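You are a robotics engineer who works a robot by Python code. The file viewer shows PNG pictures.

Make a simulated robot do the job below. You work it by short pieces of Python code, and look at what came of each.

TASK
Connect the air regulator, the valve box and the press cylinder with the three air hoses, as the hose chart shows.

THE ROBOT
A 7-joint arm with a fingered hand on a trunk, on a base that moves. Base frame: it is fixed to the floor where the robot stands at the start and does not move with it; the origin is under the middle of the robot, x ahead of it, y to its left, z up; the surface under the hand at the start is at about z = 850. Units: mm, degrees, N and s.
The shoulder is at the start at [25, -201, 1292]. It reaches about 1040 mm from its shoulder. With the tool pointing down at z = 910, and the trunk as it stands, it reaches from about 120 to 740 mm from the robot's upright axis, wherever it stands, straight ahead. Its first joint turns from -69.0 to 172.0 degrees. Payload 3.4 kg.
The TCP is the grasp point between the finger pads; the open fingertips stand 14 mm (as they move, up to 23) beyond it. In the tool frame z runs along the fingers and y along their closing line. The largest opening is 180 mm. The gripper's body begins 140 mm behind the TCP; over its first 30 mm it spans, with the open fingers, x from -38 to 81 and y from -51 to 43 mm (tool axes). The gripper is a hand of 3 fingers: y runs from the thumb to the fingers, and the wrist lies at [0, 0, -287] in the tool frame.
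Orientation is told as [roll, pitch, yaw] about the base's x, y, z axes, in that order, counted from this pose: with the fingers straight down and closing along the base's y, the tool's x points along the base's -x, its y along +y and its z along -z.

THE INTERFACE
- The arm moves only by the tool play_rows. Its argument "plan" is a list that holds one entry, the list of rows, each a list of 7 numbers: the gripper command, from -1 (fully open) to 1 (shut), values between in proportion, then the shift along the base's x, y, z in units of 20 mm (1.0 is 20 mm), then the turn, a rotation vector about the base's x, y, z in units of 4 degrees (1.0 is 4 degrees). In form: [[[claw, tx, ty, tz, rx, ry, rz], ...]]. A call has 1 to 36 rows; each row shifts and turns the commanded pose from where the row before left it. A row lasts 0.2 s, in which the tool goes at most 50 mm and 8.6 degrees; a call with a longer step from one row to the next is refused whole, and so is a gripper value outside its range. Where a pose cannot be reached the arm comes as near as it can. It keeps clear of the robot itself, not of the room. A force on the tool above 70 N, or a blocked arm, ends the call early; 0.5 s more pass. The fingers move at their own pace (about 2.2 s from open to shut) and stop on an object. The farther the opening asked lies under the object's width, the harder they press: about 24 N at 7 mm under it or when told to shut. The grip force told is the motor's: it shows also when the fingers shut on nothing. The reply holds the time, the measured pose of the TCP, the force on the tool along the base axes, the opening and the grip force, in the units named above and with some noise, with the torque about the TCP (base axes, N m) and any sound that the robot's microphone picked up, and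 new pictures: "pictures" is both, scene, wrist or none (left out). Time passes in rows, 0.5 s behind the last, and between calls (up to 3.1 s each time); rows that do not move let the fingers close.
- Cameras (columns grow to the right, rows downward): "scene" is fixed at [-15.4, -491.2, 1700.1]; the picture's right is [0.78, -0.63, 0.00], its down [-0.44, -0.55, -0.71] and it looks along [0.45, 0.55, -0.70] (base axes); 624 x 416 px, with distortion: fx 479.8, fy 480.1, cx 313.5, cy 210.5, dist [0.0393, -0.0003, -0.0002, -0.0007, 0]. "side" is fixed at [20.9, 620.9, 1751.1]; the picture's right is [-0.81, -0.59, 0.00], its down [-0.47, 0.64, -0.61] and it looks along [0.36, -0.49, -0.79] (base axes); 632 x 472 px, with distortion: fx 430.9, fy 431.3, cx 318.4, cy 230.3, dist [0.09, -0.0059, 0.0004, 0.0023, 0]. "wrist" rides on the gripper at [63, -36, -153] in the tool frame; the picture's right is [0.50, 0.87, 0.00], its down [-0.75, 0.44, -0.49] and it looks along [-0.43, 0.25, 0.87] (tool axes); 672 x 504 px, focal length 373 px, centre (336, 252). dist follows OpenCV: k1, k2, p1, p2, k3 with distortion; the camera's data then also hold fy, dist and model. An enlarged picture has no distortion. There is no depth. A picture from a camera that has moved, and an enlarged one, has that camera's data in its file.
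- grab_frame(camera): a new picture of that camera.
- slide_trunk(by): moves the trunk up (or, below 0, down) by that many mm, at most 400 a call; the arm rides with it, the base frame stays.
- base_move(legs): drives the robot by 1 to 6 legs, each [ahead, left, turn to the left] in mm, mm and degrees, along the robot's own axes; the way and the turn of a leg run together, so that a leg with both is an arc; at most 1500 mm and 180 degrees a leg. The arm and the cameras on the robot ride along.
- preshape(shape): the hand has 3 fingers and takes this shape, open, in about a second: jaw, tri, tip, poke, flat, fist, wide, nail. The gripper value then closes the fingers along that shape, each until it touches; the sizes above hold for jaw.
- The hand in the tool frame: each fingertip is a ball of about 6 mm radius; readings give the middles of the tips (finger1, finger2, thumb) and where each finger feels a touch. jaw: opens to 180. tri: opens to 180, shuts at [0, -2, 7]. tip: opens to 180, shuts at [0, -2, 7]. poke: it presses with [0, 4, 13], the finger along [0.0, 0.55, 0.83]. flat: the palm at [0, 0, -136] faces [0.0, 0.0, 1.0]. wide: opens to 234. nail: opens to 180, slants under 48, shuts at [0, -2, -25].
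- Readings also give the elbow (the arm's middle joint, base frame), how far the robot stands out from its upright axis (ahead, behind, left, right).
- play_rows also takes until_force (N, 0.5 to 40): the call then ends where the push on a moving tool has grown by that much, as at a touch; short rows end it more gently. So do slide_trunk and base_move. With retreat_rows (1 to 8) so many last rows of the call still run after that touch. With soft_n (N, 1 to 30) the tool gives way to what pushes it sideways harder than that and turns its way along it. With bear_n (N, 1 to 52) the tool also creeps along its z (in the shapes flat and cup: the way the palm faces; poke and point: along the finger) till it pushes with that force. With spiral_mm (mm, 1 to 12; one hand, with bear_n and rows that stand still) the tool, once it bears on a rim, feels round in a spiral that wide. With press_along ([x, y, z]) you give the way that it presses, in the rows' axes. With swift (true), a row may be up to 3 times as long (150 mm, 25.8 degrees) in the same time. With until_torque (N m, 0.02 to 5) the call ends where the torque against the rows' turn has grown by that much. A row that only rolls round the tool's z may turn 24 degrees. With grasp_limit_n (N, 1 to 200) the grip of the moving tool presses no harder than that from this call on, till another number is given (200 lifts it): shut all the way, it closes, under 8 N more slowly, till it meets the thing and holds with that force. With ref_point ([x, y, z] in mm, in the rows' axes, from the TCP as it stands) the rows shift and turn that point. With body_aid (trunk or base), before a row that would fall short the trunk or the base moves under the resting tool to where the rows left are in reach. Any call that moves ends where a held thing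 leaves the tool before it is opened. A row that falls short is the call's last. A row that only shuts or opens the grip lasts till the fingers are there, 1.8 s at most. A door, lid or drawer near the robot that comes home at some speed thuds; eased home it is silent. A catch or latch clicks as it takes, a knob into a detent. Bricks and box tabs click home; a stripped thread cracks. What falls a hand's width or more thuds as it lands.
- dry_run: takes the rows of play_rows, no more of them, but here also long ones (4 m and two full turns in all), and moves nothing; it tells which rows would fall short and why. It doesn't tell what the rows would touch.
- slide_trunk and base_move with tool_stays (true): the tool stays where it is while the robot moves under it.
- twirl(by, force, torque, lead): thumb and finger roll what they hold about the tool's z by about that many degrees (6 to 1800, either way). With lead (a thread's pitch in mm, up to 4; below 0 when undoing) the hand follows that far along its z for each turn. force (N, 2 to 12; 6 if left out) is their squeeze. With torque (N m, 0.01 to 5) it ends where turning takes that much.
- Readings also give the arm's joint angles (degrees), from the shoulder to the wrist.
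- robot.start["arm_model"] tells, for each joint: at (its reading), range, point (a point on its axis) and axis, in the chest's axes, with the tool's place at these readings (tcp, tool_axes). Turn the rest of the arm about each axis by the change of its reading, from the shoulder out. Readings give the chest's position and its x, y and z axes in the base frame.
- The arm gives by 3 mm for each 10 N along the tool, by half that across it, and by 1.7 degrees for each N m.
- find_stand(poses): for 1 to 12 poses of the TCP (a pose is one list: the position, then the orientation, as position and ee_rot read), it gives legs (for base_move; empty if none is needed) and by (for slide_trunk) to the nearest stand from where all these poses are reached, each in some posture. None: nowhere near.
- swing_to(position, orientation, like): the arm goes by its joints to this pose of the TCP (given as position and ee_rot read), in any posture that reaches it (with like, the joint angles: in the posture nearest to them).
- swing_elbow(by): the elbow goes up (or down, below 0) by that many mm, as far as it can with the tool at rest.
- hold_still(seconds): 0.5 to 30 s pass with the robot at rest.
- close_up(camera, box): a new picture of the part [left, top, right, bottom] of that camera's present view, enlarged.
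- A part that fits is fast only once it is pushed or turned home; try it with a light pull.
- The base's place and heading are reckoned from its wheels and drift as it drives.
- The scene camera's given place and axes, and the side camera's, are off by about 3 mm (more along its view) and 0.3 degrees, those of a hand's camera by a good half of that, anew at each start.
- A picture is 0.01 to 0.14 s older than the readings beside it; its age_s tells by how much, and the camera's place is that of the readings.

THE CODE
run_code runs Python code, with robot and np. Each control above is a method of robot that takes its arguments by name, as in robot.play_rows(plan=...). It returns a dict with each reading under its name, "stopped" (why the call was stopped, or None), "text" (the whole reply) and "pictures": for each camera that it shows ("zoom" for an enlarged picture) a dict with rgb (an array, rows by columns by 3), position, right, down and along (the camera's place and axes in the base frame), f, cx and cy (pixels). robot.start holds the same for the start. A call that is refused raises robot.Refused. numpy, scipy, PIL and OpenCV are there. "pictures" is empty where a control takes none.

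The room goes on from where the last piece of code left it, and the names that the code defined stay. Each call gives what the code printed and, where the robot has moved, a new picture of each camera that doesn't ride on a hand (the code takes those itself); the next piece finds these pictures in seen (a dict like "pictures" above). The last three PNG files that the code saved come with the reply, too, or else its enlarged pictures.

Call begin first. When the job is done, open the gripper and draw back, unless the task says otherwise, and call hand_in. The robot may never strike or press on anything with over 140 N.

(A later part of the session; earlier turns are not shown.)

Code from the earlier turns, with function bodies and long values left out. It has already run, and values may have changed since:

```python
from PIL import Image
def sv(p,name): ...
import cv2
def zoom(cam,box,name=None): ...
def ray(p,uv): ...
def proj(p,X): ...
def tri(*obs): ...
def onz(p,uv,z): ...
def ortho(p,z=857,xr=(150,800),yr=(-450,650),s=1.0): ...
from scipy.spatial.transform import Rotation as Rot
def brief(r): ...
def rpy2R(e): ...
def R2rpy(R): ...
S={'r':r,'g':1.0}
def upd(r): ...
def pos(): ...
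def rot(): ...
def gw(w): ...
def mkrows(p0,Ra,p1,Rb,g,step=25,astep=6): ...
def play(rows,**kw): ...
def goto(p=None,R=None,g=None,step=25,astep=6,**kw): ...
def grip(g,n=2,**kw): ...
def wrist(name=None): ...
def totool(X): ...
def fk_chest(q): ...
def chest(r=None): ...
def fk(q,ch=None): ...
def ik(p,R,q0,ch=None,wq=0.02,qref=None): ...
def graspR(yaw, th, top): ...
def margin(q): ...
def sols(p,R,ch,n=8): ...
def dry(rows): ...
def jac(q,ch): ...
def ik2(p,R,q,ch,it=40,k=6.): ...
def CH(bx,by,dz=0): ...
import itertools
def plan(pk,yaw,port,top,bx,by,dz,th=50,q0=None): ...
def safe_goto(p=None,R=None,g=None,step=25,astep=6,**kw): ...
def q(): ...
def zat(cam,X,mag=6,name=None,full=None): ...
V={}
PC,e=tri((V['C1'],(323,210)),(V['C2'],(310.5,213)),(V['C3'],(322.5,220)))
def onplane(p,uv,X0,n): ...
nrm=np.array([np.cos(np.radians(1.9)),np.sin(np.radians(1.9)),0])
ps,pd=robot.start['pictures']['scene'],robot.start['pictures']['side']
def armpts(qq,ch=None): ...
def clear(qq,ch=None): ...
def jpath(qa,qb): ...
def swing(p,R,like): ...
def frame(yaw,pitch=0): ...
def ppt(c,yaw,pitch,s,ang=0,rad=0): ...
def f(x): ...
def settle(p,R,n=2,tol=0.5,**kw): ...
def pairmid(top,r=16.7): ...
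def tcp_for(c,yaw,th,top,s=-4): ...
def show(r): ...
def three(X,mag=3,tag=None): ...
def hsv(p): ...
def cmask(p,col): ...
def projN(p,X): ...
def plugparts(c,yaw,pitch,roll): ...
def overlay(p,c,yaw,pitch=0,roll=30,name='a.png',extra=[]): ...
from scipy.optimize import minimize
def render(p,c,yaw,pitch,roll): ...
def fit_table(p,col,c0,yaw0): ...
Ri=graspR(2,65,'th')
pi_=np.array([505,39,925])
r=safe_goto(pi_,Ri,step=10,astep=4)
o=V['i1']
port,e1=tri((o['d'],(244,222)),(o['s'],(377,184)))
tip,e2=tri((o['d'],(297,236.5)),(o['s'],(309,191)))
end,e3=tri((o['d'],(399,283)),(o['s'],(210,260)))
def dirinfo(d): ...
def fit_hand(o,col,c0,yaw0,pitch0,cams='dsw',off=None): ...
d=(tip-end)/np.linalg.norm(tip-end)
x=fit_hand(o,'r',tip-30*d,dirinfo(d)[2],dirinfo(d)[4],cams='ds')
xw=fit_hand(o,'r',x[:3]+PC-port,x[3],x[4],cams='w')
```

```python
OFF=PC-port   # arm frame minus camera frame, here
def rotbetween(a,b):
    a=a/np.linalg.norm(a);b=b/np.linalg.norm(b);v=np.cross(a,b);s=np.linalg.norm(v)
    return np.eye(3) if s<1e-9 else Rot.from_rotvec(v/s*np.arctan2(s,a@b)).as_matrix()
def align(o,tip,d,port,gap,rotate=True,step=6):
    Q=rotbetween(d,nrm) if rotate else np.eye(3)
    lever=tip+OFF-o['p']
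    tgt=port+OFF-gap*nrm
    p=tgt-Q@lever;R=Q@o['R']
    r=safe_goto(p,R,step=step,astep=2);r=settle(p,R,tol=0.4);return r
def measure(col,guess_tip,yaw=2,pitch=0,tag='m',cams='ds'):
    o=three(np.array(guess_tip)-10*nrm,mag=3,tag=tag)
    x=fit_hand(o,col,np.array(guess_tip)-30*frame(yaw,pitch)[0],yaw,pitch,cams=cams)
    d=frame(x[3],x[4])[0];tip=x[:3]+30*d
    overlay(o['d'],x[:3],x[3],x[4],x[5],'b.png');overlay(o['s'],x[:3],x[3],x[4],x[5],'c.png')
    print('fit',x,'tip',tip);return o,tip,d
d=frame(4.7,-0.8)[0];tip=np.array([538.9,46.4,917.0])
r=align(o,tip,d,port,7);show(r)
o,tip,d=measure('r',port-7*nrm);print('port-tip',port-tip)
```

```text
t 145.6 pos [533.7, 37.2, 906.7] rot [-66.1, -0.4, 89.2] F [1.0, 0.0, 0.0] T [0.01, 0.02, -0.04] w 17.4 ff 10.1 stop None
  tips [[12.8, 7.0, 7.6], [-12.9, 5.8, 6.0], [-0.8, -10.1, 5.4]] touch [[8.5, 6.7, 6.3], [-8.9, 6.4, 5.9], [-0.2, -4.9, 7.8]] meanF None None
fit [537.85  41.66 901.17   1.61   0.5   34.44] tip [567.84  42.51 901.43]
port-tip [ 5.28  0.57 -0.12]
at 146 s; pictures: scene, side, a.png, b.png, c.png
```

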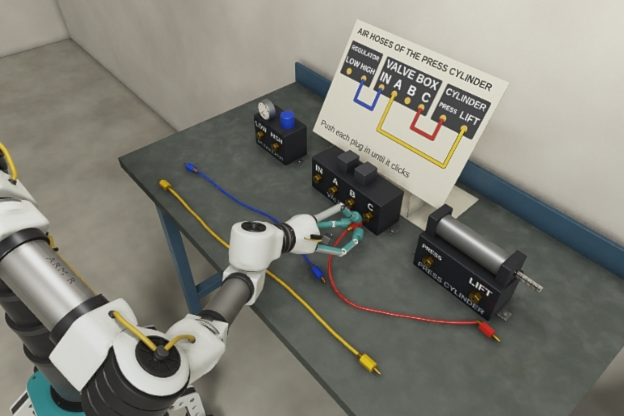

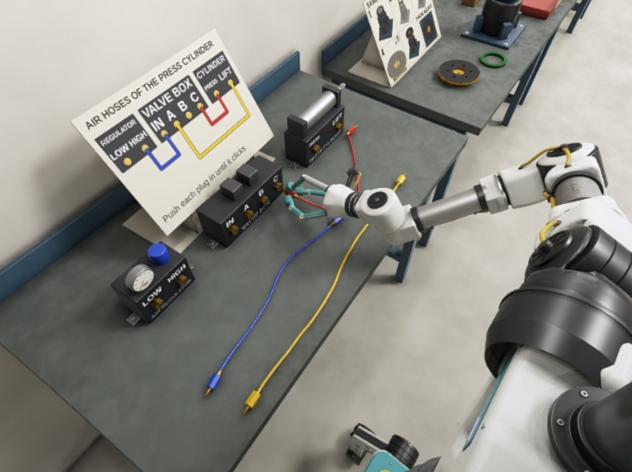

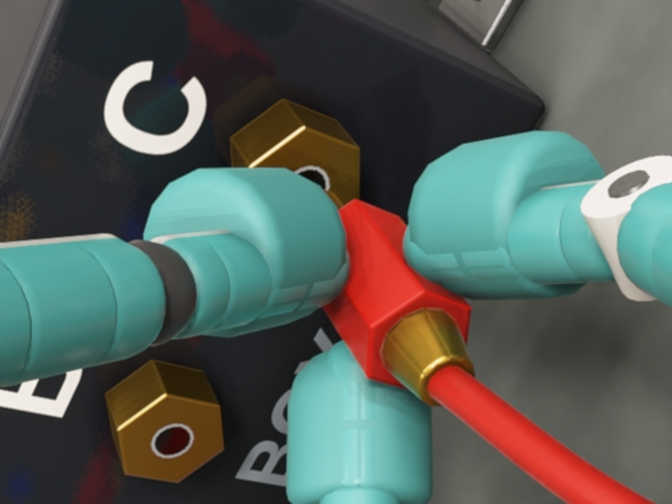

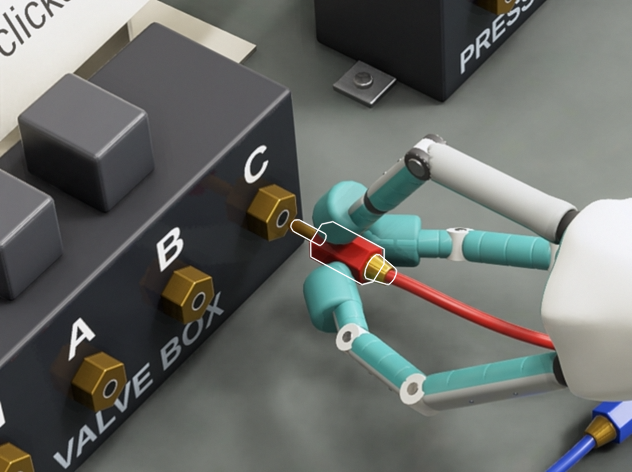

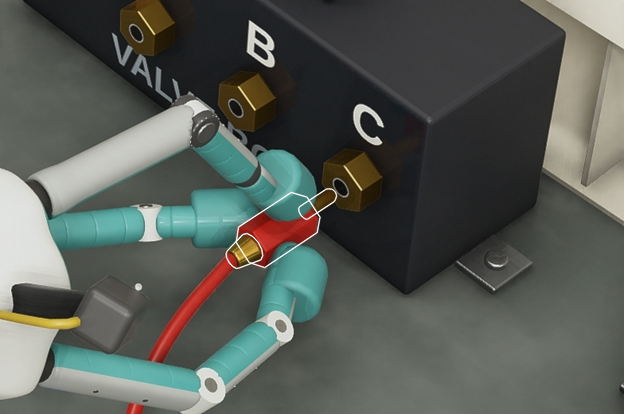

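```python
def push(mm,step=1.0,side=np.zeros(3),**kw):
    n=int(np.ceil(abs(mm)/step));v=(nrm*mm+side)/n/20
    r=play([[S['g'],*v,0,0,0]]*n,**kw);show(r)
    print([l for l in r['text'].split('\n') if 'sound' in l or 'click' in l or 'hear' in l]);return r
p_pre=pos()
r=push(13,until_force=4)
print('went',(pos()-p_pre)@nrm)
o,tip,d=measure('r',port+6*nrm);print('port-tip',port-tip)
```

```text
STOPPED stopped in row 13: the force on the tool changed by as much as was asked; the commanded pose now lies on the row's line, as far along as the tool got
t 149.1 pos [544.5, 38.5, 906.5] rot [-66.0, -0.4, 89.2] F [-1.1, 1.0, -0.1] T [0.03, -0.02, 0.05] w 17.4 ff 10.2 stop stopped in row 13: the force on the tool changed by as much as was asked; the commanded pose now lies on the row's line, as far along as the tool got
  tips [[12.8, 7.0, 7.6], [-12.8, 7.6, 5.9], [-0.1, -9.9, 5.5]] touch [[8.4, 6.6, 5.7], [-10.0, 7.4, 7.0], [0.4, -4.6, 7.5]] meanF None None
[]
went 10.837164064076017
fit [548.75  41.08 902.67   2.64   7.53  25.57] tip [578.46  42.45 906.6 ]
port-tip [-5.34  0.63 -5.29]
at 149 s; pictures: scene, side, a.png, b.png, c.png
```

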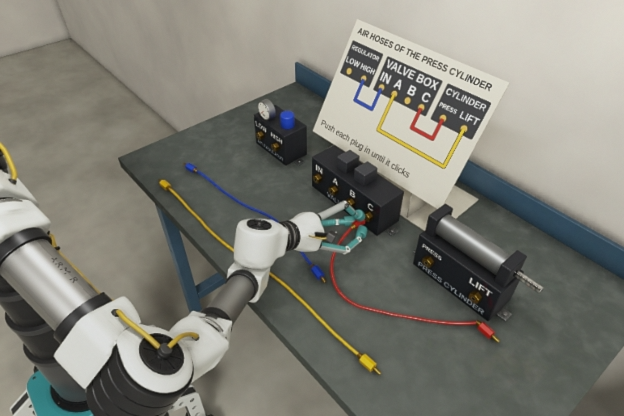

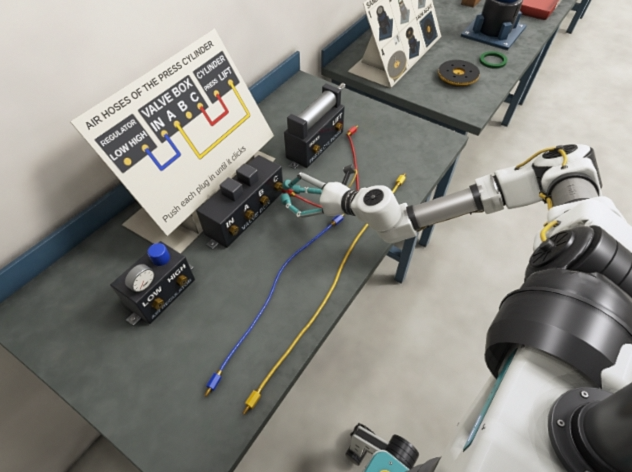

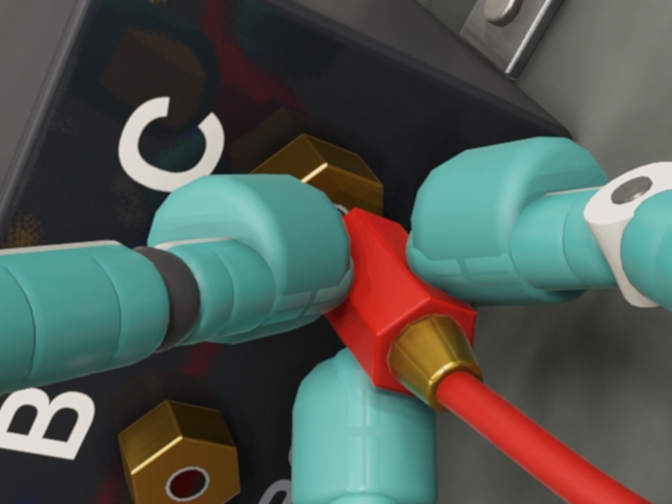

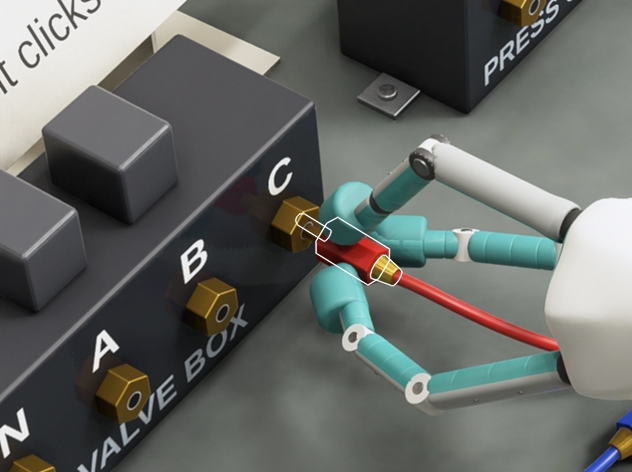

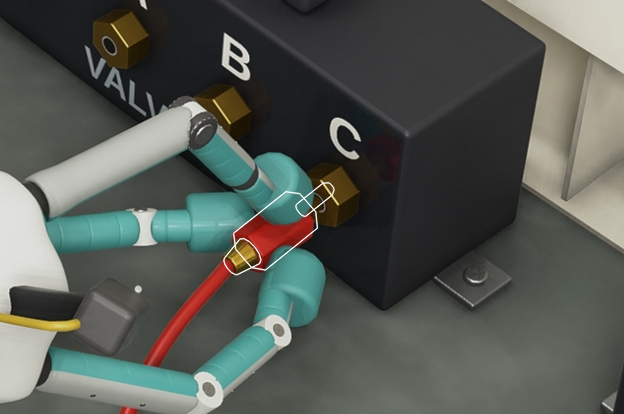

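```python
r=grip(S['g'],n=1,grasp_limit_n=16);show(r)
r=push(12,until_force=12)
print('went',(pos()-p_pre)@nrm);print(r['text'])
three(port-12*nrm);
```

```text
t 149.7 pos [544.8, 38.5, 906.4] rot [-66.0, -0.4, 89.2] F [-0.4, 0.8, -0.7] T [0.03, 0.0, 0.05] w 18.2 ff 16.4 stop None
  tips [[12.9, 6.0, 5.8], [-12.8, 7.6, 5.9], [0.8, -8.4, 3.9]] touch [[9.0, 6.8, 6.2], [-9.4, 7.0, 6.2], [0.4, -4.1, 6.3]] meanF [-1.11, 0.98, -0.11] None
t 152.7 pos [551.9, 39.0, 907.8] rot [-65.8, -0.4, 89.2] F [-10.4, 0.1, -0.1] T [-0.02, 0.07, 0.0] w 17.3 ff 16.0 stop None
  tips [[11.8, 6.9, 6.8], [-12.8, 7.6, 5.9], [0.6, -6.5, 4.4]] touch [[9.8, 7.4, 6.7], [-9.4, 7.6, 6.0], [1.2, -4.5, 6.3]] meanF None None
[]
went 18.249673251239262
time: 152.7
position: [551.9, 39.0, 907.8]
ee_rot: [-65.8, -0.4, 89.2]
wrist_force: [-10.4, 0.1, -0.1]
wrist_torque: [-0.02, 0.07, 0.0]
width: 17.3
finger_force: 16.0
shape: tri
fingertips: [[11.8, 6.9, 6.8], [-12.8, 7.6, 5.9], [0.6, -6.5, 4.4]]
touch: [[9.8, 7.4, 6.7], [-9.4, 7.6, 6.0], [1.2, -4.5, 6.3]]
joint angles: [24.7, 68.1, -61.2, 105.9, -26.0, -35.4, -78.9]
elbow: [1.5, -139.3, 1138.9]
joints allow a turn about the tool's z of: [360.0, -110.0]
trunk travel left (down, up): [-394.0, 148.0]
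robot x, y, heading: [-98.3, 409.6, -0.5]
stands out: [672.0, 277.0, 266.0, 633.0]
chest position: [-94.2, 403.0, 1288.8]
chest axes: [[0.9998, -0.0128, -0.0168], [0.0129, 0.9999, 0.0054], [0.0168, -0.0056, 0.9998]]
at 153 s; pictures: scene, side, a.png, b.png, c.png
```

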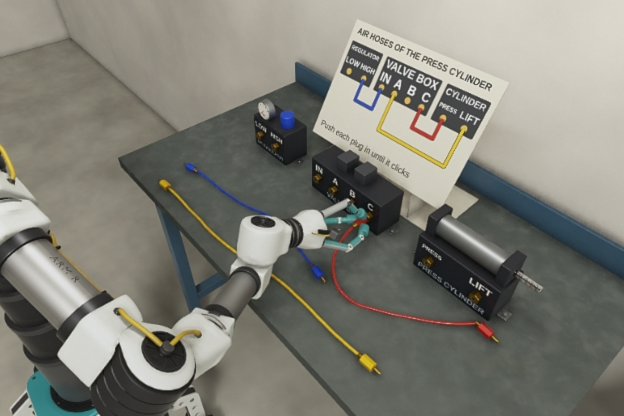

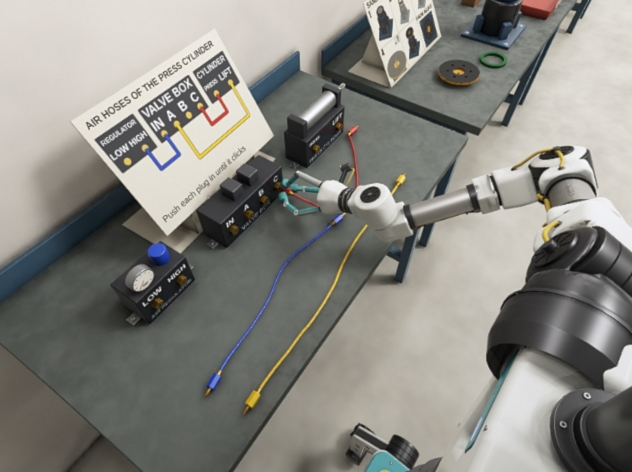

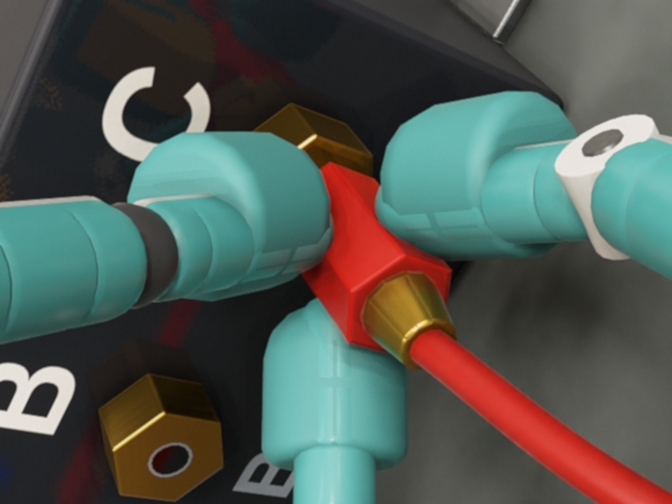

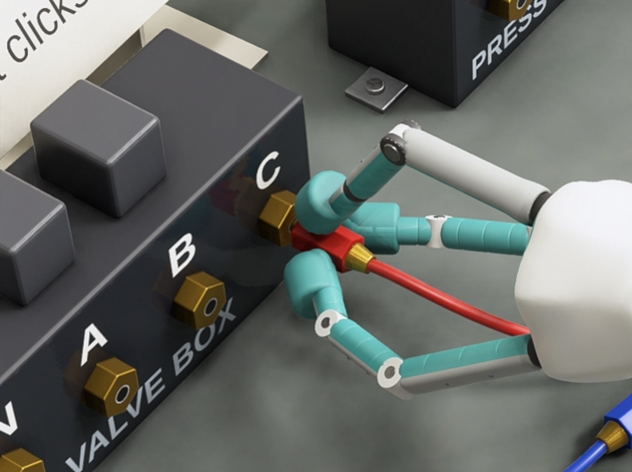

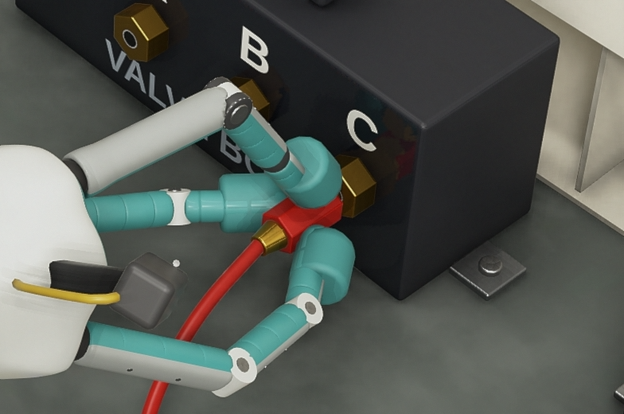

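```python
for i in range(3):
    r=push(2.5,step=0.7,until_force=10)
    print('went',(pos()-p_pre)@nrm, [k for k in r.keys() if k not in robot.start])
    if 'click' in r['text']: print(r['text']);break
    if r['wrist_force'][0]<-24: break
three(port-12*nrm);
```

```text
t 153.9 pos [553.6, 38.5, 907.7] rot [-65.7, -0.4, 89.3] F [-13.9, -0.2, 2.4] T [-0.02, 0.04, 0.04] w 17.8 ff 16.1 stop None
  tips [[12.0, 7.9, 6.0], [-12.8, 7.6, 5.9], [-0.3, -8.0, 4.0]] touch [[9.0, 8.0, 5.0], [-9.7, 7.3, 5.8], [0.3, -3.2, 6.4]] meanF None None
[]
went 19.932161029146027 ['touch', "joints allow a turn about the tool's z of"]
t 155.0 pos [557.5, 38.5, 908.1] rot [-65.8, -0.4, 89.3] F [-11.4, 0.9, 1.1] T [-0.01, 0.07, 0.06] w 18.1 ff 15.6 stop None
  tips [[12.0, 7.9, 6.0], [-13.0, 8.3, 6.3], [-0.7, -6.8, 4.4]] touch [[9.5, 8.6, 6.7], [-9.7, 7.5, 6.2], [0.0, -5.0, 6.9]] meanF None None
['heard: snap']
went 23.830016871318858 ['touch', "joints allow a turn about the tool's z of", 'heard']
t 156.1 pos [557.3, 38.6, 908.2] rot [-65.8, -0.3, 89.3] F [-14.9, -0.4, 2.7] T [0.0, 0.08, 0.05] w 18.3 ff 15.8 stop None
  tips [[12.0, 7.9, 6.0], [-13.0, 8.3, 6.3], [-0.7, -6.8, 4.4]] touch [[9.1, 7.9, 6.1], [-9.7, 8.1, 6.3], [0.3, -2.3, 6.8]] meanF None None
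[]
went 23.633442345969314 ['touch', "joints allow a turn about the tool's z of"]
at 156 s; pictures: scene, side, a.png, b.png, c.png
```

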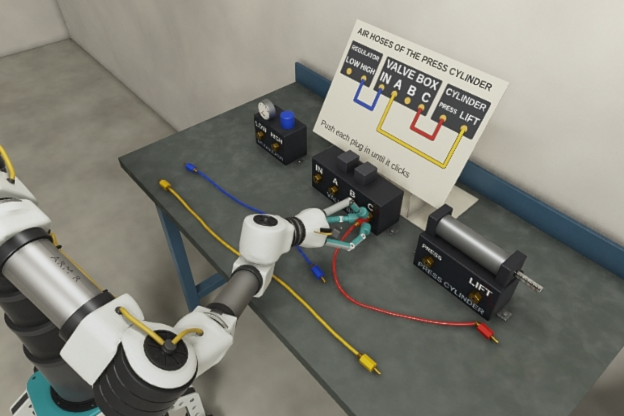

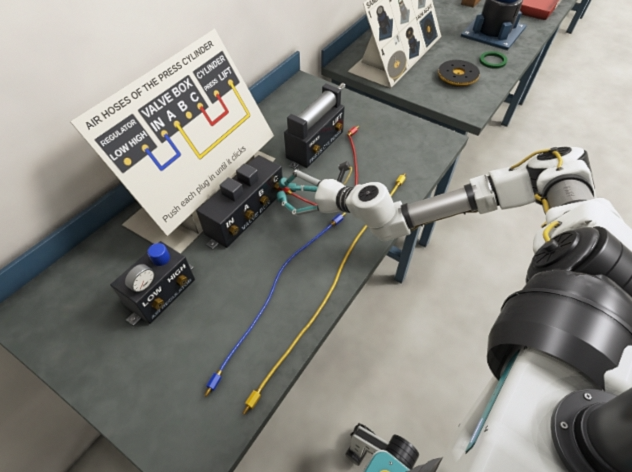

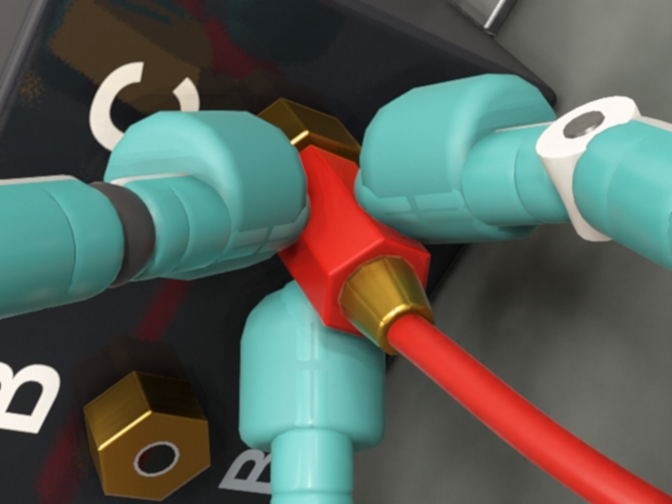

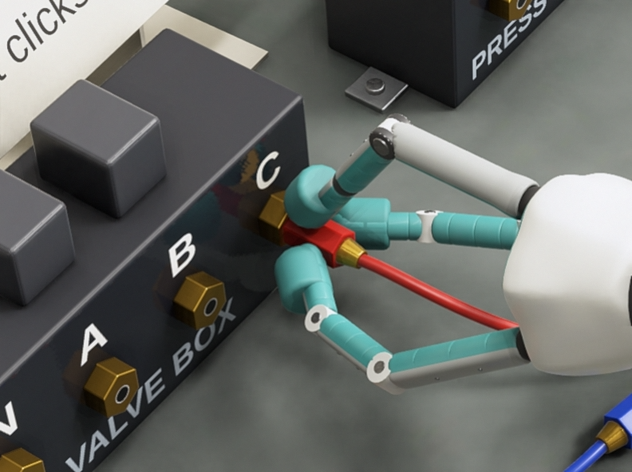

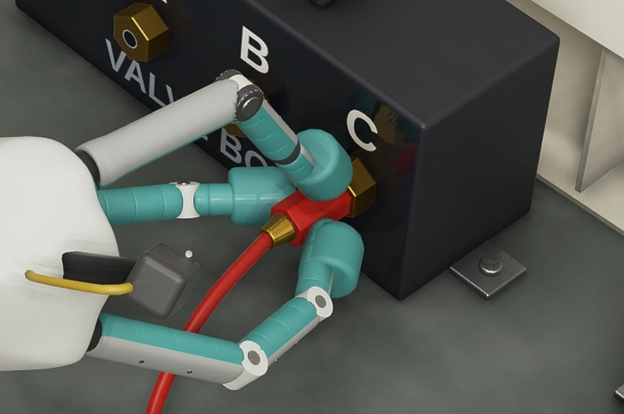

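```python
def tug(target=4.0):
    for i in range(10):
        F=np.array(S['r'].get('mean force',S['r']['wrist_force']))@nrm
        if F>target-0.7:break
        mm=-np.clip((target-F)*0.35,0.8,4)
        r=play([[S['g'],*(nrm*mm/2/20),0,0,0]]*2+[[S['g'],0,0,0,0,0,0]]*3)
        print(' moved',round(mm,1),'pos',r['position'],'F',r.get('mean force'),r.get('heard'))
tug()
three(port-12*nrm);
```

```text
moved -4.0 pos [556.8, 39.0, 907.9] F [-9.08, 0.24, 2.43] None
 moved -4.0 pos [556.9, 38.7, 908.6] F [-2.9, 0.85, 1.95] None
 moved -2.4 pos [556.4, 38.6, 908.5] F [1.85, 1.15, 1.32] None
 moved -0.8 pos [556.1, 39.4, 908.8] F [3.88, 1.26, 0.34] None
at 161 s; pictures: scene, side, a.png, b.png, c.png
```

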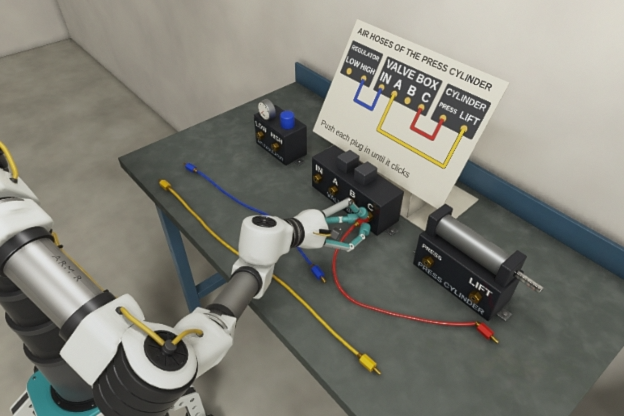

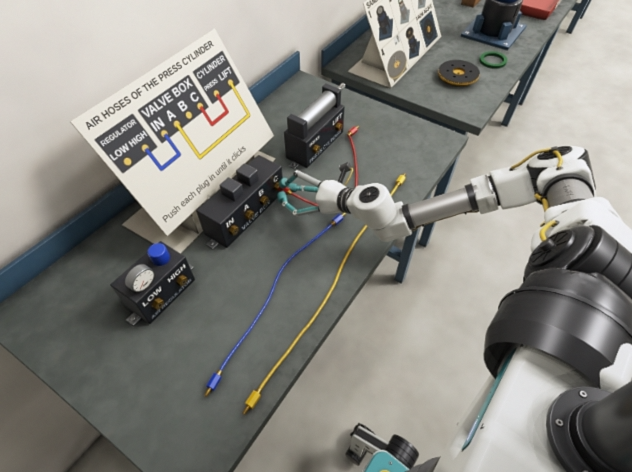

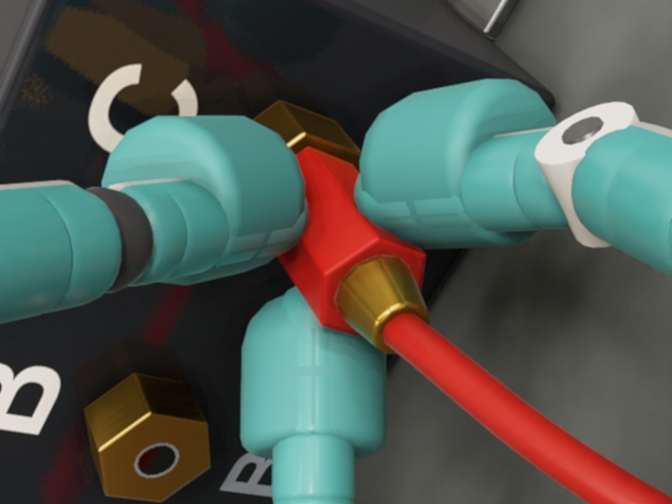

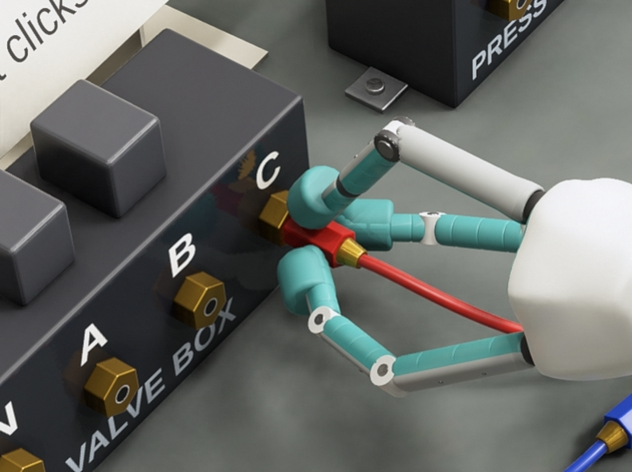

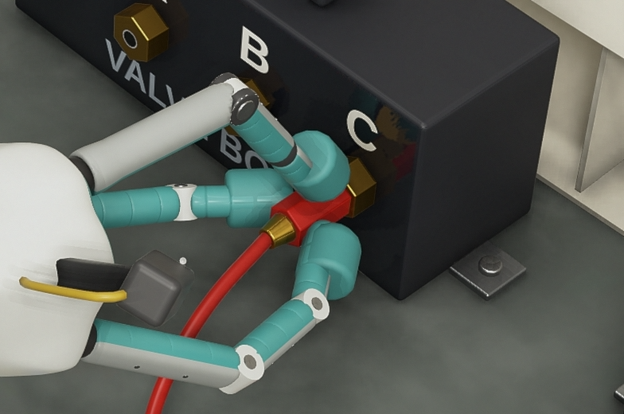

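```python
def release(w=36):
    play([[S['g'],*(nrm*1.8/20),0,0,0],[S['g'],0,0,0,0,0,0]])
    r=grip(gw(w),n=3);show(r)
    r=play([[S['g'],-0.15,0,0.2,0,0,0]]*8,until_force=6);show(r)
    r=safe_goto(pos()+[-50,0,70],step=15);show(r)
release()
three(port-12*nrm);
```

```text
t 162.6 pos [555.7, 38.6, 907.3] rot [-65.9, -0.4, 89.2] F [1.2, 0.4, 0.5] T [0.01, 0.0, 0.0] w 37.1 ff 0.0 stop None
  tips [[21.8, 12.3, 6.9], [-20.6, 12.2, 7.7], [-0.2, -24.7, 7.6]] touch None meanF [0.18, 0.47, 0.24] None
t 164.7 pos [529.4, 39.0, 939.8] rot [-65.9, -0.4, 89.1] F [-0.5, -0.3, 0.0] T [-0.03, 0.01, 0.01] w 37.1 ff 0.0 stop None
  tips [[21.8, 12.3, 6.9], [-20.6, 12.2, 7.7], [-0.2, -24.7, 7.6]] touch None meanF None None
t 166.3 pos [479.9, 38.8, 1009.6] rot [-65.9, -0.4, 89.2] F [-0.8, -0.1, -0.4] T [-0.01, -0.01, 0.02] w 37.1 ff 0.0 stop None
  tips [[21.8, 12.3, 6.9], [-20.6, 12.2, 7.7], [-0.2, -24.7, 7.6]] touch None meanF None None
at 166 s; pictures: scene, side, a.png, b.png, c.png
```

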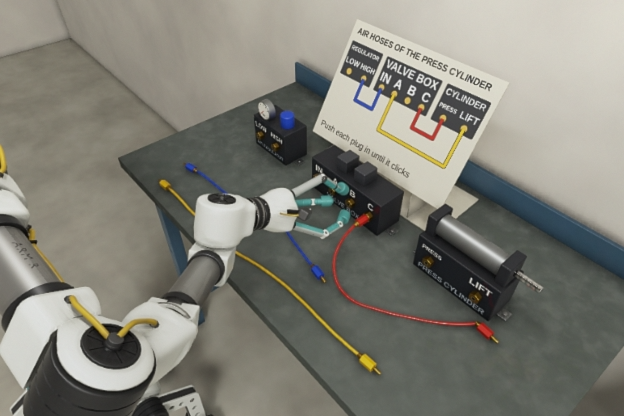

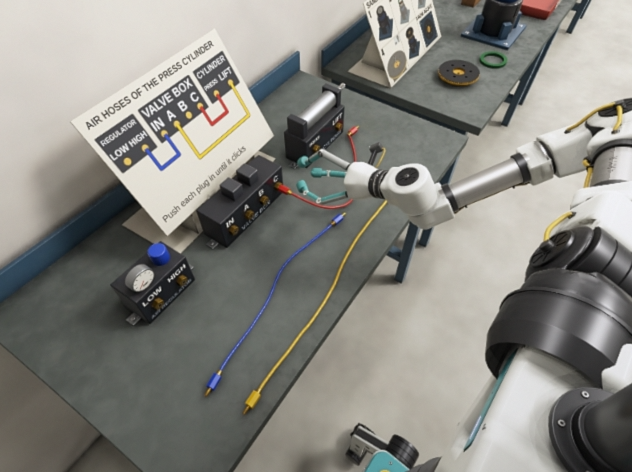

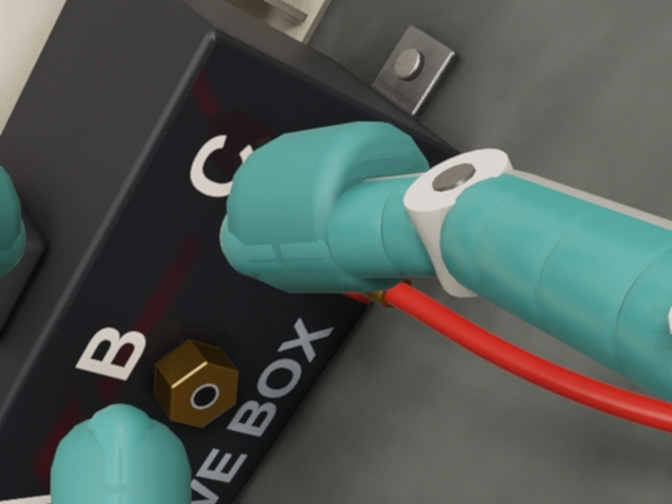

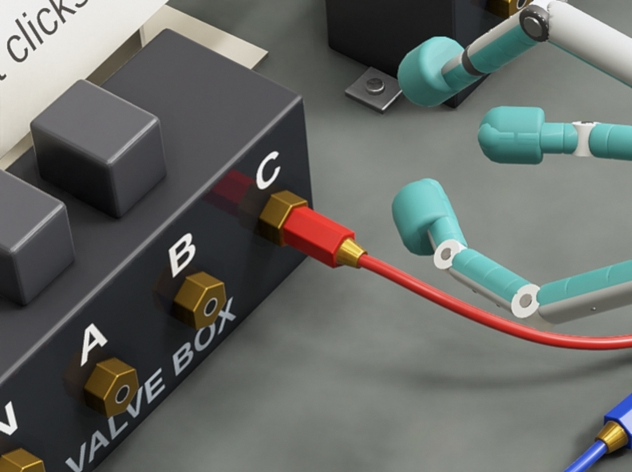

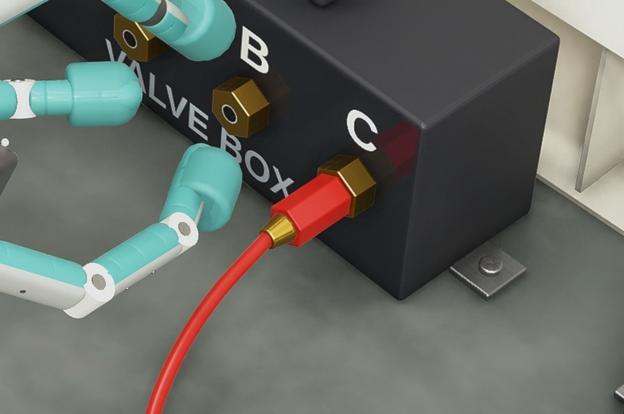

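```python
def find_plug(col,c0,yaw0,tag='f'):
    o={'d':zat('side',c0,mag=6),'s':zat('scene',c0,mag=6)}
    xs=[fit_table(o[k],col,c0,yaw0) for k in 'ds'];print(xs)
    x=fit_hand(o,col,np.r_[(xs[0][:2]+xs[1][:2])/2,861],(xs[0][2]+xs[1][2])/2,0,cams='ds');print(x)
    overlay(o['d'],x[:3],x[3],x[4],x[5],'b.png');overlay(o['s'],x[:3],x[3],x[4],x[5],'c.png');return x
c0=onz(ps,(487,330),861);print(c0)
xR=find_plug('r',c0,-75)
Image.fromarray(ortho(seen['scene'])).save('a.png')
```

```text
[ 574.18 -307.03  861.  ]
[array([ 608.27, -169.96,  -49.71,  -33.64]), array([ 570.87, -305.82,  -92.63,   35.52])]
[ 563.05 -194.11  900.88  -56.04  -40.95   73.16]
at 166 s; pictures: b.png, c.png, a.png
```

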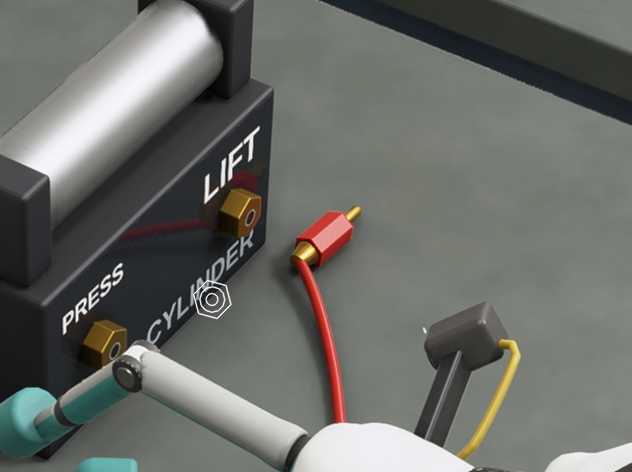

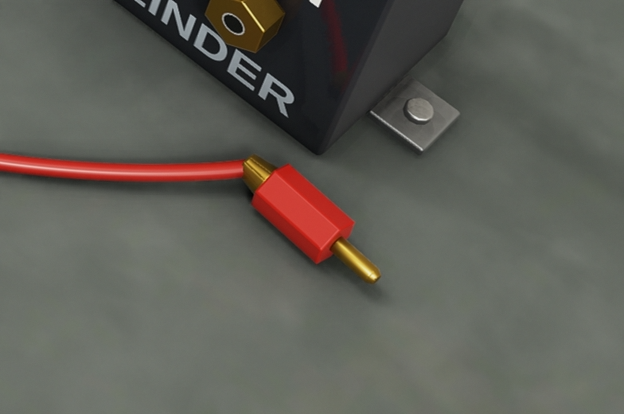

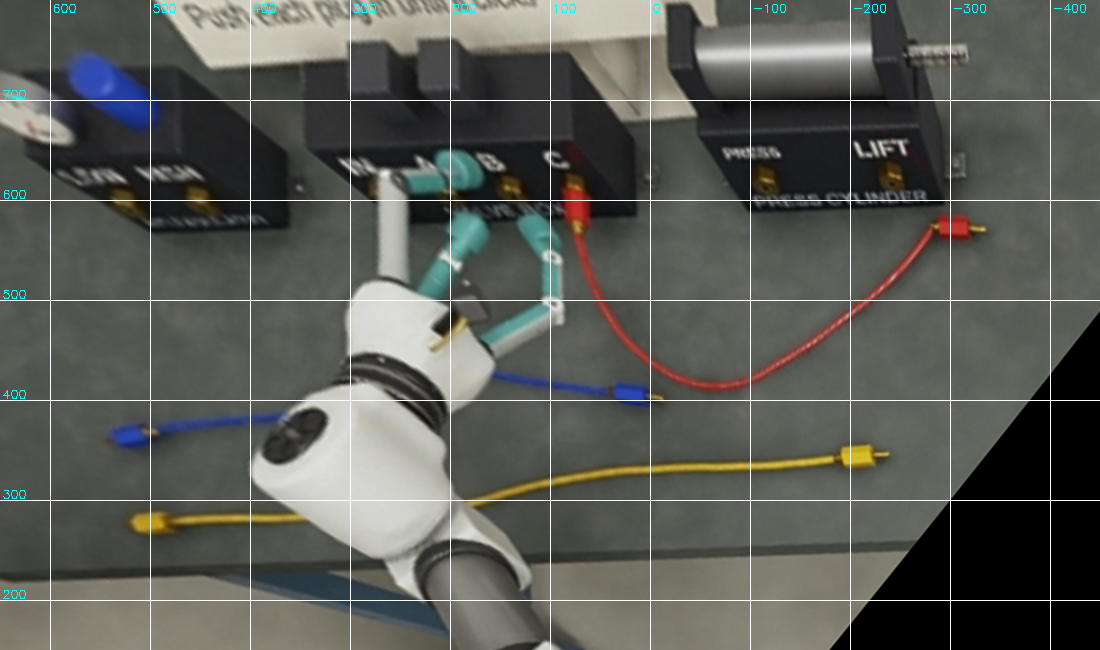

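```python
res=[]
for bx,by,dz in itertools.product([-250,-200,-150,-100],[600,680,760,840],[-80,0]):
    m,qs=plan([364,505,870],101,[561,396,905],'th',bx,by,dz,th=65,q0=np.array([20,70,-55,110,-30,-35,-75.]));res.append((m,bx,by,dz,qs))
res.sort(key=lambda a:-a[0])
for a in res[:8]:print(np.round(a[0]),a[1:4],a[4][0].round(0),a[4][-1].round(0))
r=safe_goto([420,39,1050]);print(q())
```

```text
41.0 (-200, 600, 0) [ 36.  45. -67.  99. -16. -47. -97.] [  60.   41.  -93.   54.  -26.   74. -119.]
37.0 (-150, 600, 0) [ 31.  49. -67. 107. -20. -51. -95.] [  51.   47.  -81.   67.  -36.   70. -113.]
36.0 (-200, 680, -80) [  42.   58.  -66.  107.   -4.  -44. -101.] [  75.   50. -109.   59.  -16.   79. -120.]
33.0 (-250, 600, 0) [ 41.  41. -68.  90. -13. -43. -99.] [  65.   31. -103.   36.  -16.   82. -123.]
31.0 (-150, 680, 0) [ 29.  58. -63. 106. -20. -41. -91.] [  43.   48.  -62.   58.  -46.   84. -114.]
30.0 (-100, 680, 0) [ 23.  63. -63. 113. -25. -43. -86.] [  28.   49.  -43.   69.  -56.   85. -108.]
29.0 (-100, 600, 0) [ 26.  53. -66. 115. -24. -54. -92.] [  38.   51.  -63.   77.  -47.   70. -107.]
29.0 (-200, 680, 0) [ 35.  53. -65.  98. -15. -38. -94.] [  56.   42.  -81.   44.  -34.   86. -121.]
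[ 20.1  99.1 -61.4 137.2 -27.2 -44.1 -65. ]
at 167 s; pictures: scene, side
```

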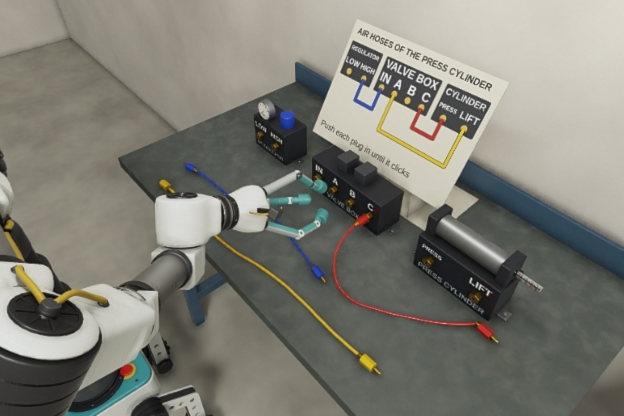

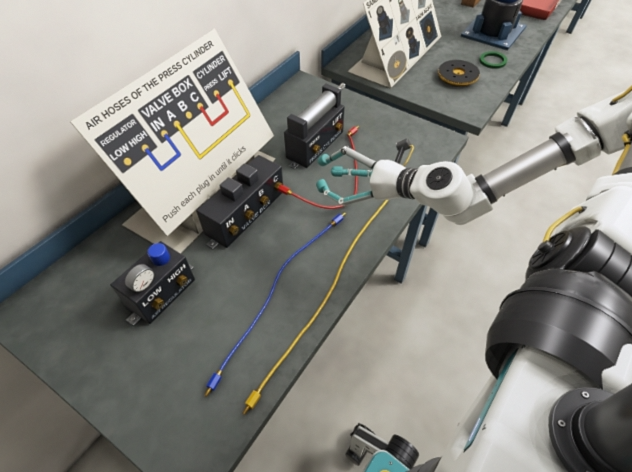

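```python
r=upd(robot.base_move(legs=[[-82,195,0]]));brief(r);print(r['robot x, y, heading'])
r=safe_goto([450,330,1020],graspR(20,65,'th'));print(q(),clear(q()))
cB=np.array([364.6,508.8,859])+[OFF[0],OFF[1],0]
pg,Rg=tcp_for(cB,101.7,65,'th',s=-5)
r=safe_goto(pg+[0,0,110],Rg,step=15,astep=4);print(q(),clear(q()))
r=safe_goto(pg+[5,-25,40],Rg,g=gw(50),step=12);show(r);print(q(),clear(q()))
V['b1']=zat('wrist',cB,mag=2.5)
x=fit_table(V['b1'],'b',cB,101.7);print(x,cB);overlay(V['b1'],[x[0],x[1],859],x[2],0,x[3])
```

```text
t 169.9 pos [345.0, 246.8, 1049.0] rot [-66.1, -0.3, 89.8] F [-0.2, -0.7, 0.0] T [0.01, -0.01, -0.01] w 37.1 ff 0.1 stop None
[-176.7, 612.4, -0.3]
[  31.4   78.1  -58.9  121.6   -1.3  -23.2 -104.5] 165.3695425007818
[  87.6   49.8 -124.2   75.9   -6.4   65.7 -120.6] 108.98492315753174
t 178.3 pos [375.4, 471.8, 910.7] rot [-64.7, -0.2, -168.3] F [-0.4, -0.8, -0.3] T [0.0, 0.02, 0.0] w 51.3 ff 0.2 stop None
  tips [[26.9, 15.6, 6.5], [-25.7, 16.1, 7.0], [0.2, -32.1, 7.0]] touch None meanF None None
[  79.3   46.9 -122.2   64.8   -6.5   71.1 -126. ] 55.431561979593766
[363.49 510.43 101.58  89.47] [369.27 506.62 859.  ]
at 178 s; pictures: scene, side, a.png
```

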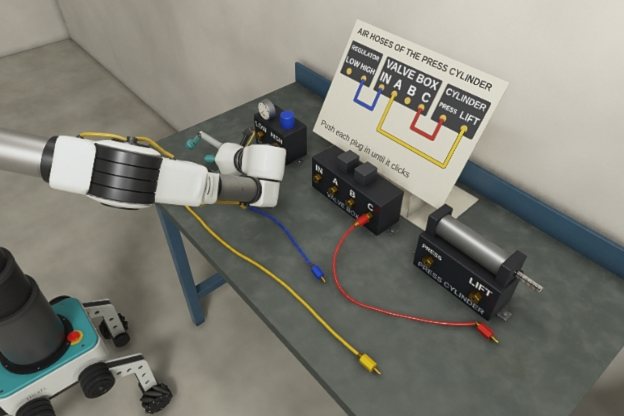

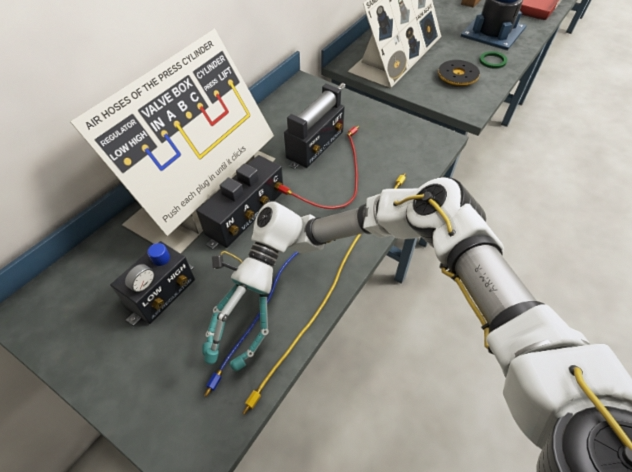

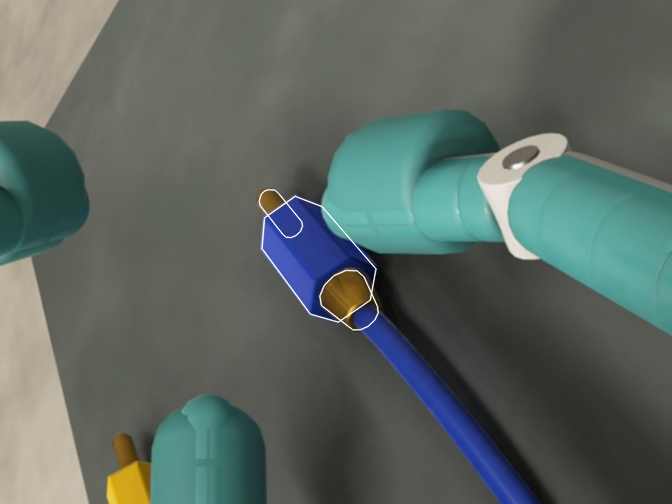

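```python
def descend(c,yaw,th=65,top='th',s=-5,w0=34):
    pg,Rg=tcp_for(c,yaw,th,top,s=s)
    r=safe_goto(pg+[0,0,22],Rg,g=gw(w0),step=10,until_force=5);r=settle(pg+[0,0,22],Rg);show(r)
    r=play([[S['g'],0,0,-0.1,0,0,0]]*14,until_force=2.5);show(r)
    print('wanted',pg,'lateral miss',(pos()-pg)@frame(yaw)[1]);return pg,Rg
cB=np.array([365.3,510.8,859])
pg,Rg=descend(cB,101.6)
three(cB);
```

```text
t 181.5 pos [369.1, 503.9, 890.7] rot [-64.9, 0.3, -168.2] F [0.1, 1.2, -0.6] T [0.0, 0.03, -0.01] w 33.8 ff 0.0 stop None
  tips [[20.1, 12.5, 6.7], [-19.3, 12.3, 7.5], [-0.3, -23.4, 7.4]] touch None meanF None None
STOPPED stopped in row 13: the force on the tool changed by as much as was asked; the commanded pose now lies on the row's line, as far along as the tool got
t 184.6 pos [367.8, 503.1, 870.6] rot [-64.9, 0.3, -168.2] F [0.6, -0.8, 1.2] T [-0.01, 0.02, 0.03] w 33.1 ff 0.1 stop stopped in row 13: the force on the tool changed by as much as was asked; the commanded pose now lies on the row's line, as far along as the tool got
  tips [[20.6, 10.9, 7.5], [-20.4, 10.7, 7.6], [-0.3, -23.4, 7.4]] touch [[26.8, 20.3, 6.9], [-26.8, 18.7, 6.5], None] meanF None None
wanted [366.87 503.14 869.53] lateral miss -0.9006381311744632
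at 185 s; pictures: scene, side, a.png, b.png, c.png
```

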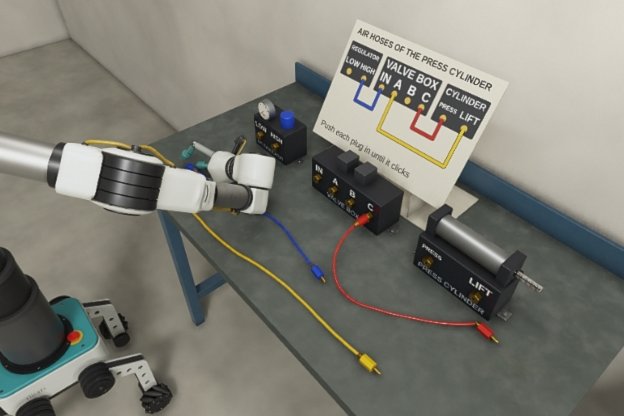

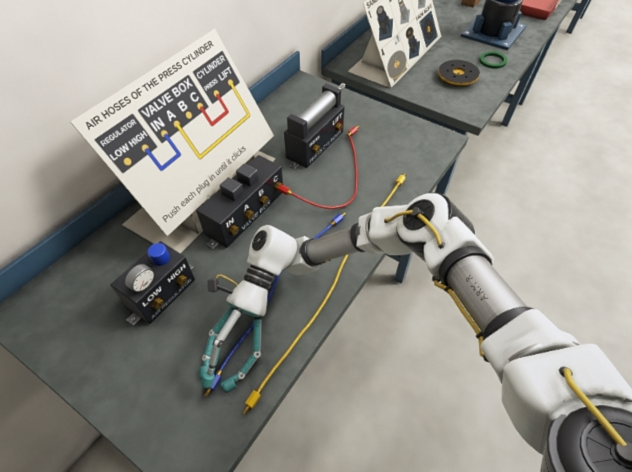

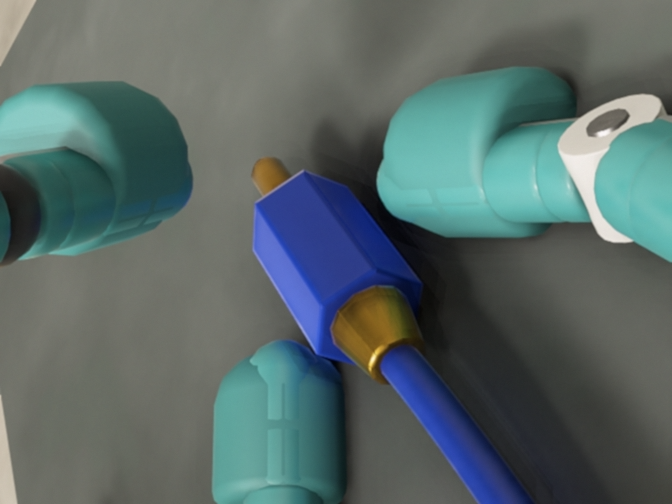

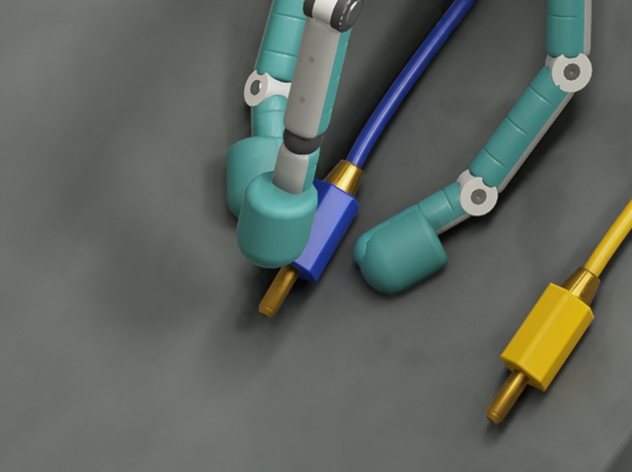

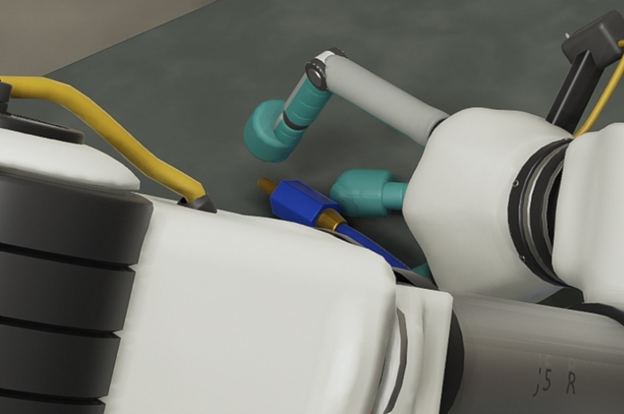

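```python
def close_lift():
    r=grip(gw(25),n=2);show(r)
    r=play([[S['g'],0,0,-0.03,0,0,0]]*8,until_force=2);show(r)
    r=grip(gw(20),n=3,grasp_limit_n=8);show(r)
    r=grip(gw(14),n=3,grasp_limit_n=8);show(r)
    r=play([[S['g'],0,0,0.1,0,0,0]]*7+[[S['g'],0,0,0,0,0,0]]*2);show(r)
    if not r['stopped']: r=grip(gw(8),n=3,grasp_limit_n=10);show(r)
close_lift()
three(pos()+rot()@[0,5,7]);
```

```text
t 185.9 pos [367.7, 503.4, 870.4] rot [-64.9, 0.3, -168.2] F [0.1, -0.1, -0.4] T [0.0, 0.02, 0.02] w 25.3 ff 0.0 stop None
  tips [[16.6, 10.1, 6.8], [-17.5, 9.8, 8.5], [0.3, -19.9, 7.0]] touch None meanF [0.08, -0.09, 0.23] None
STOPPED stopped in row 8: the force on the tool changed by as much as was asked; the commanded pose now lies on the row's line, as far along as the tool got
t 188.1 pos [367.6, 503.9, 869.3] rot [-64.9, 0.3, -168.4] F [-0.6, 0.8, 2.1] T [0.02, 0.02, 0.04] w 24.4 ff 0.1 stop stopped in row 8: the force on the tool changed by as much as was asked; the commanded pose now lies on the row's line, as far along as the tool got
  tips [[15.9, 9.6, 7.6], [-15.9, 9.0, 7.6], [0.3, -19.9, 7.0]] touch [[21.8, 16.9, 8.2], [-23.2, 17.2, 7.2], None] meanF None None
t 189.5 pos [367.2, 504.2, 869.2] rot [-64.9, 0.4, -168.1] F [-0.6, -0.2, 0.9] T [0.05, -0.03, 0.03] w 19.7 ff 0.1 stop None
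  tips [[15.1, 8.7, 8.1], [-15.7, 7.5, 8.5], [0.2, -16.9, 8.5]] touch [[17.3, 14.3, 7.2], [-16.1, 13.2, 8.3], None] meanF [-0.07, -0.04, 1.18] None
t 190.7 pos [366.9, 506.1, 867.3] rot [-64.8, 0.2, -168.2] F [-0.6, -0.5, 0.8] T [0.0, 0.01, 0.02] w 18.2 ff 7.6 stop None
  tips [[13.0, 6.1, 7.1], [-13.7, 6.2, 6.8], [-0.1, -10.0, 5.3]] touch [[9.3, 5.8, 7.0], [-9.4, 5.3, 6.9], [-0.2, -5.9, 7.0]] meanF [0.09, 0.14, -0.01] None
t 192.8 pos [368.0, 504.9, 881.1] rot [-64.9, 0.3, -168.3] F [-0.4, 0.4, -0.4] T [0.0, 0.0, 0.02] w 16.6 ff 7.9 stop None
  tips [[13.0, 6.1, 7.1], [-13.7, 6.2, 6.8], [-0.5, -9.9, 5.5]] touch [[8.7, 6.3, 6.8], [-9.5, 5.5, 7.2], [0.2, -6.6, 7.7]] meanF [0.3, -0.26, -0.24] None
t 193.6 pos [367.9, 504.9, 881.0] rot [-64.9, 0.3, -168.3] F [-0.3, 0.4, 0.0] T [0.0, -0.01, -0.01] w 16.3 ff 10.2 stop None
  tips [[12.8, 7.1, 7.4], [-13.7, 6.2, 6.8], [-0.4, -9.0, 6.2]] touch [[8.6, 6.4, 7.3], [-8.7, 6.0, 7.9], [-0.1, -5.1, 7.0]] meanF [0.1, -0.21, 0.03] None
at 194 s; pictures: scene, side, a.png, b.png, c.png
```

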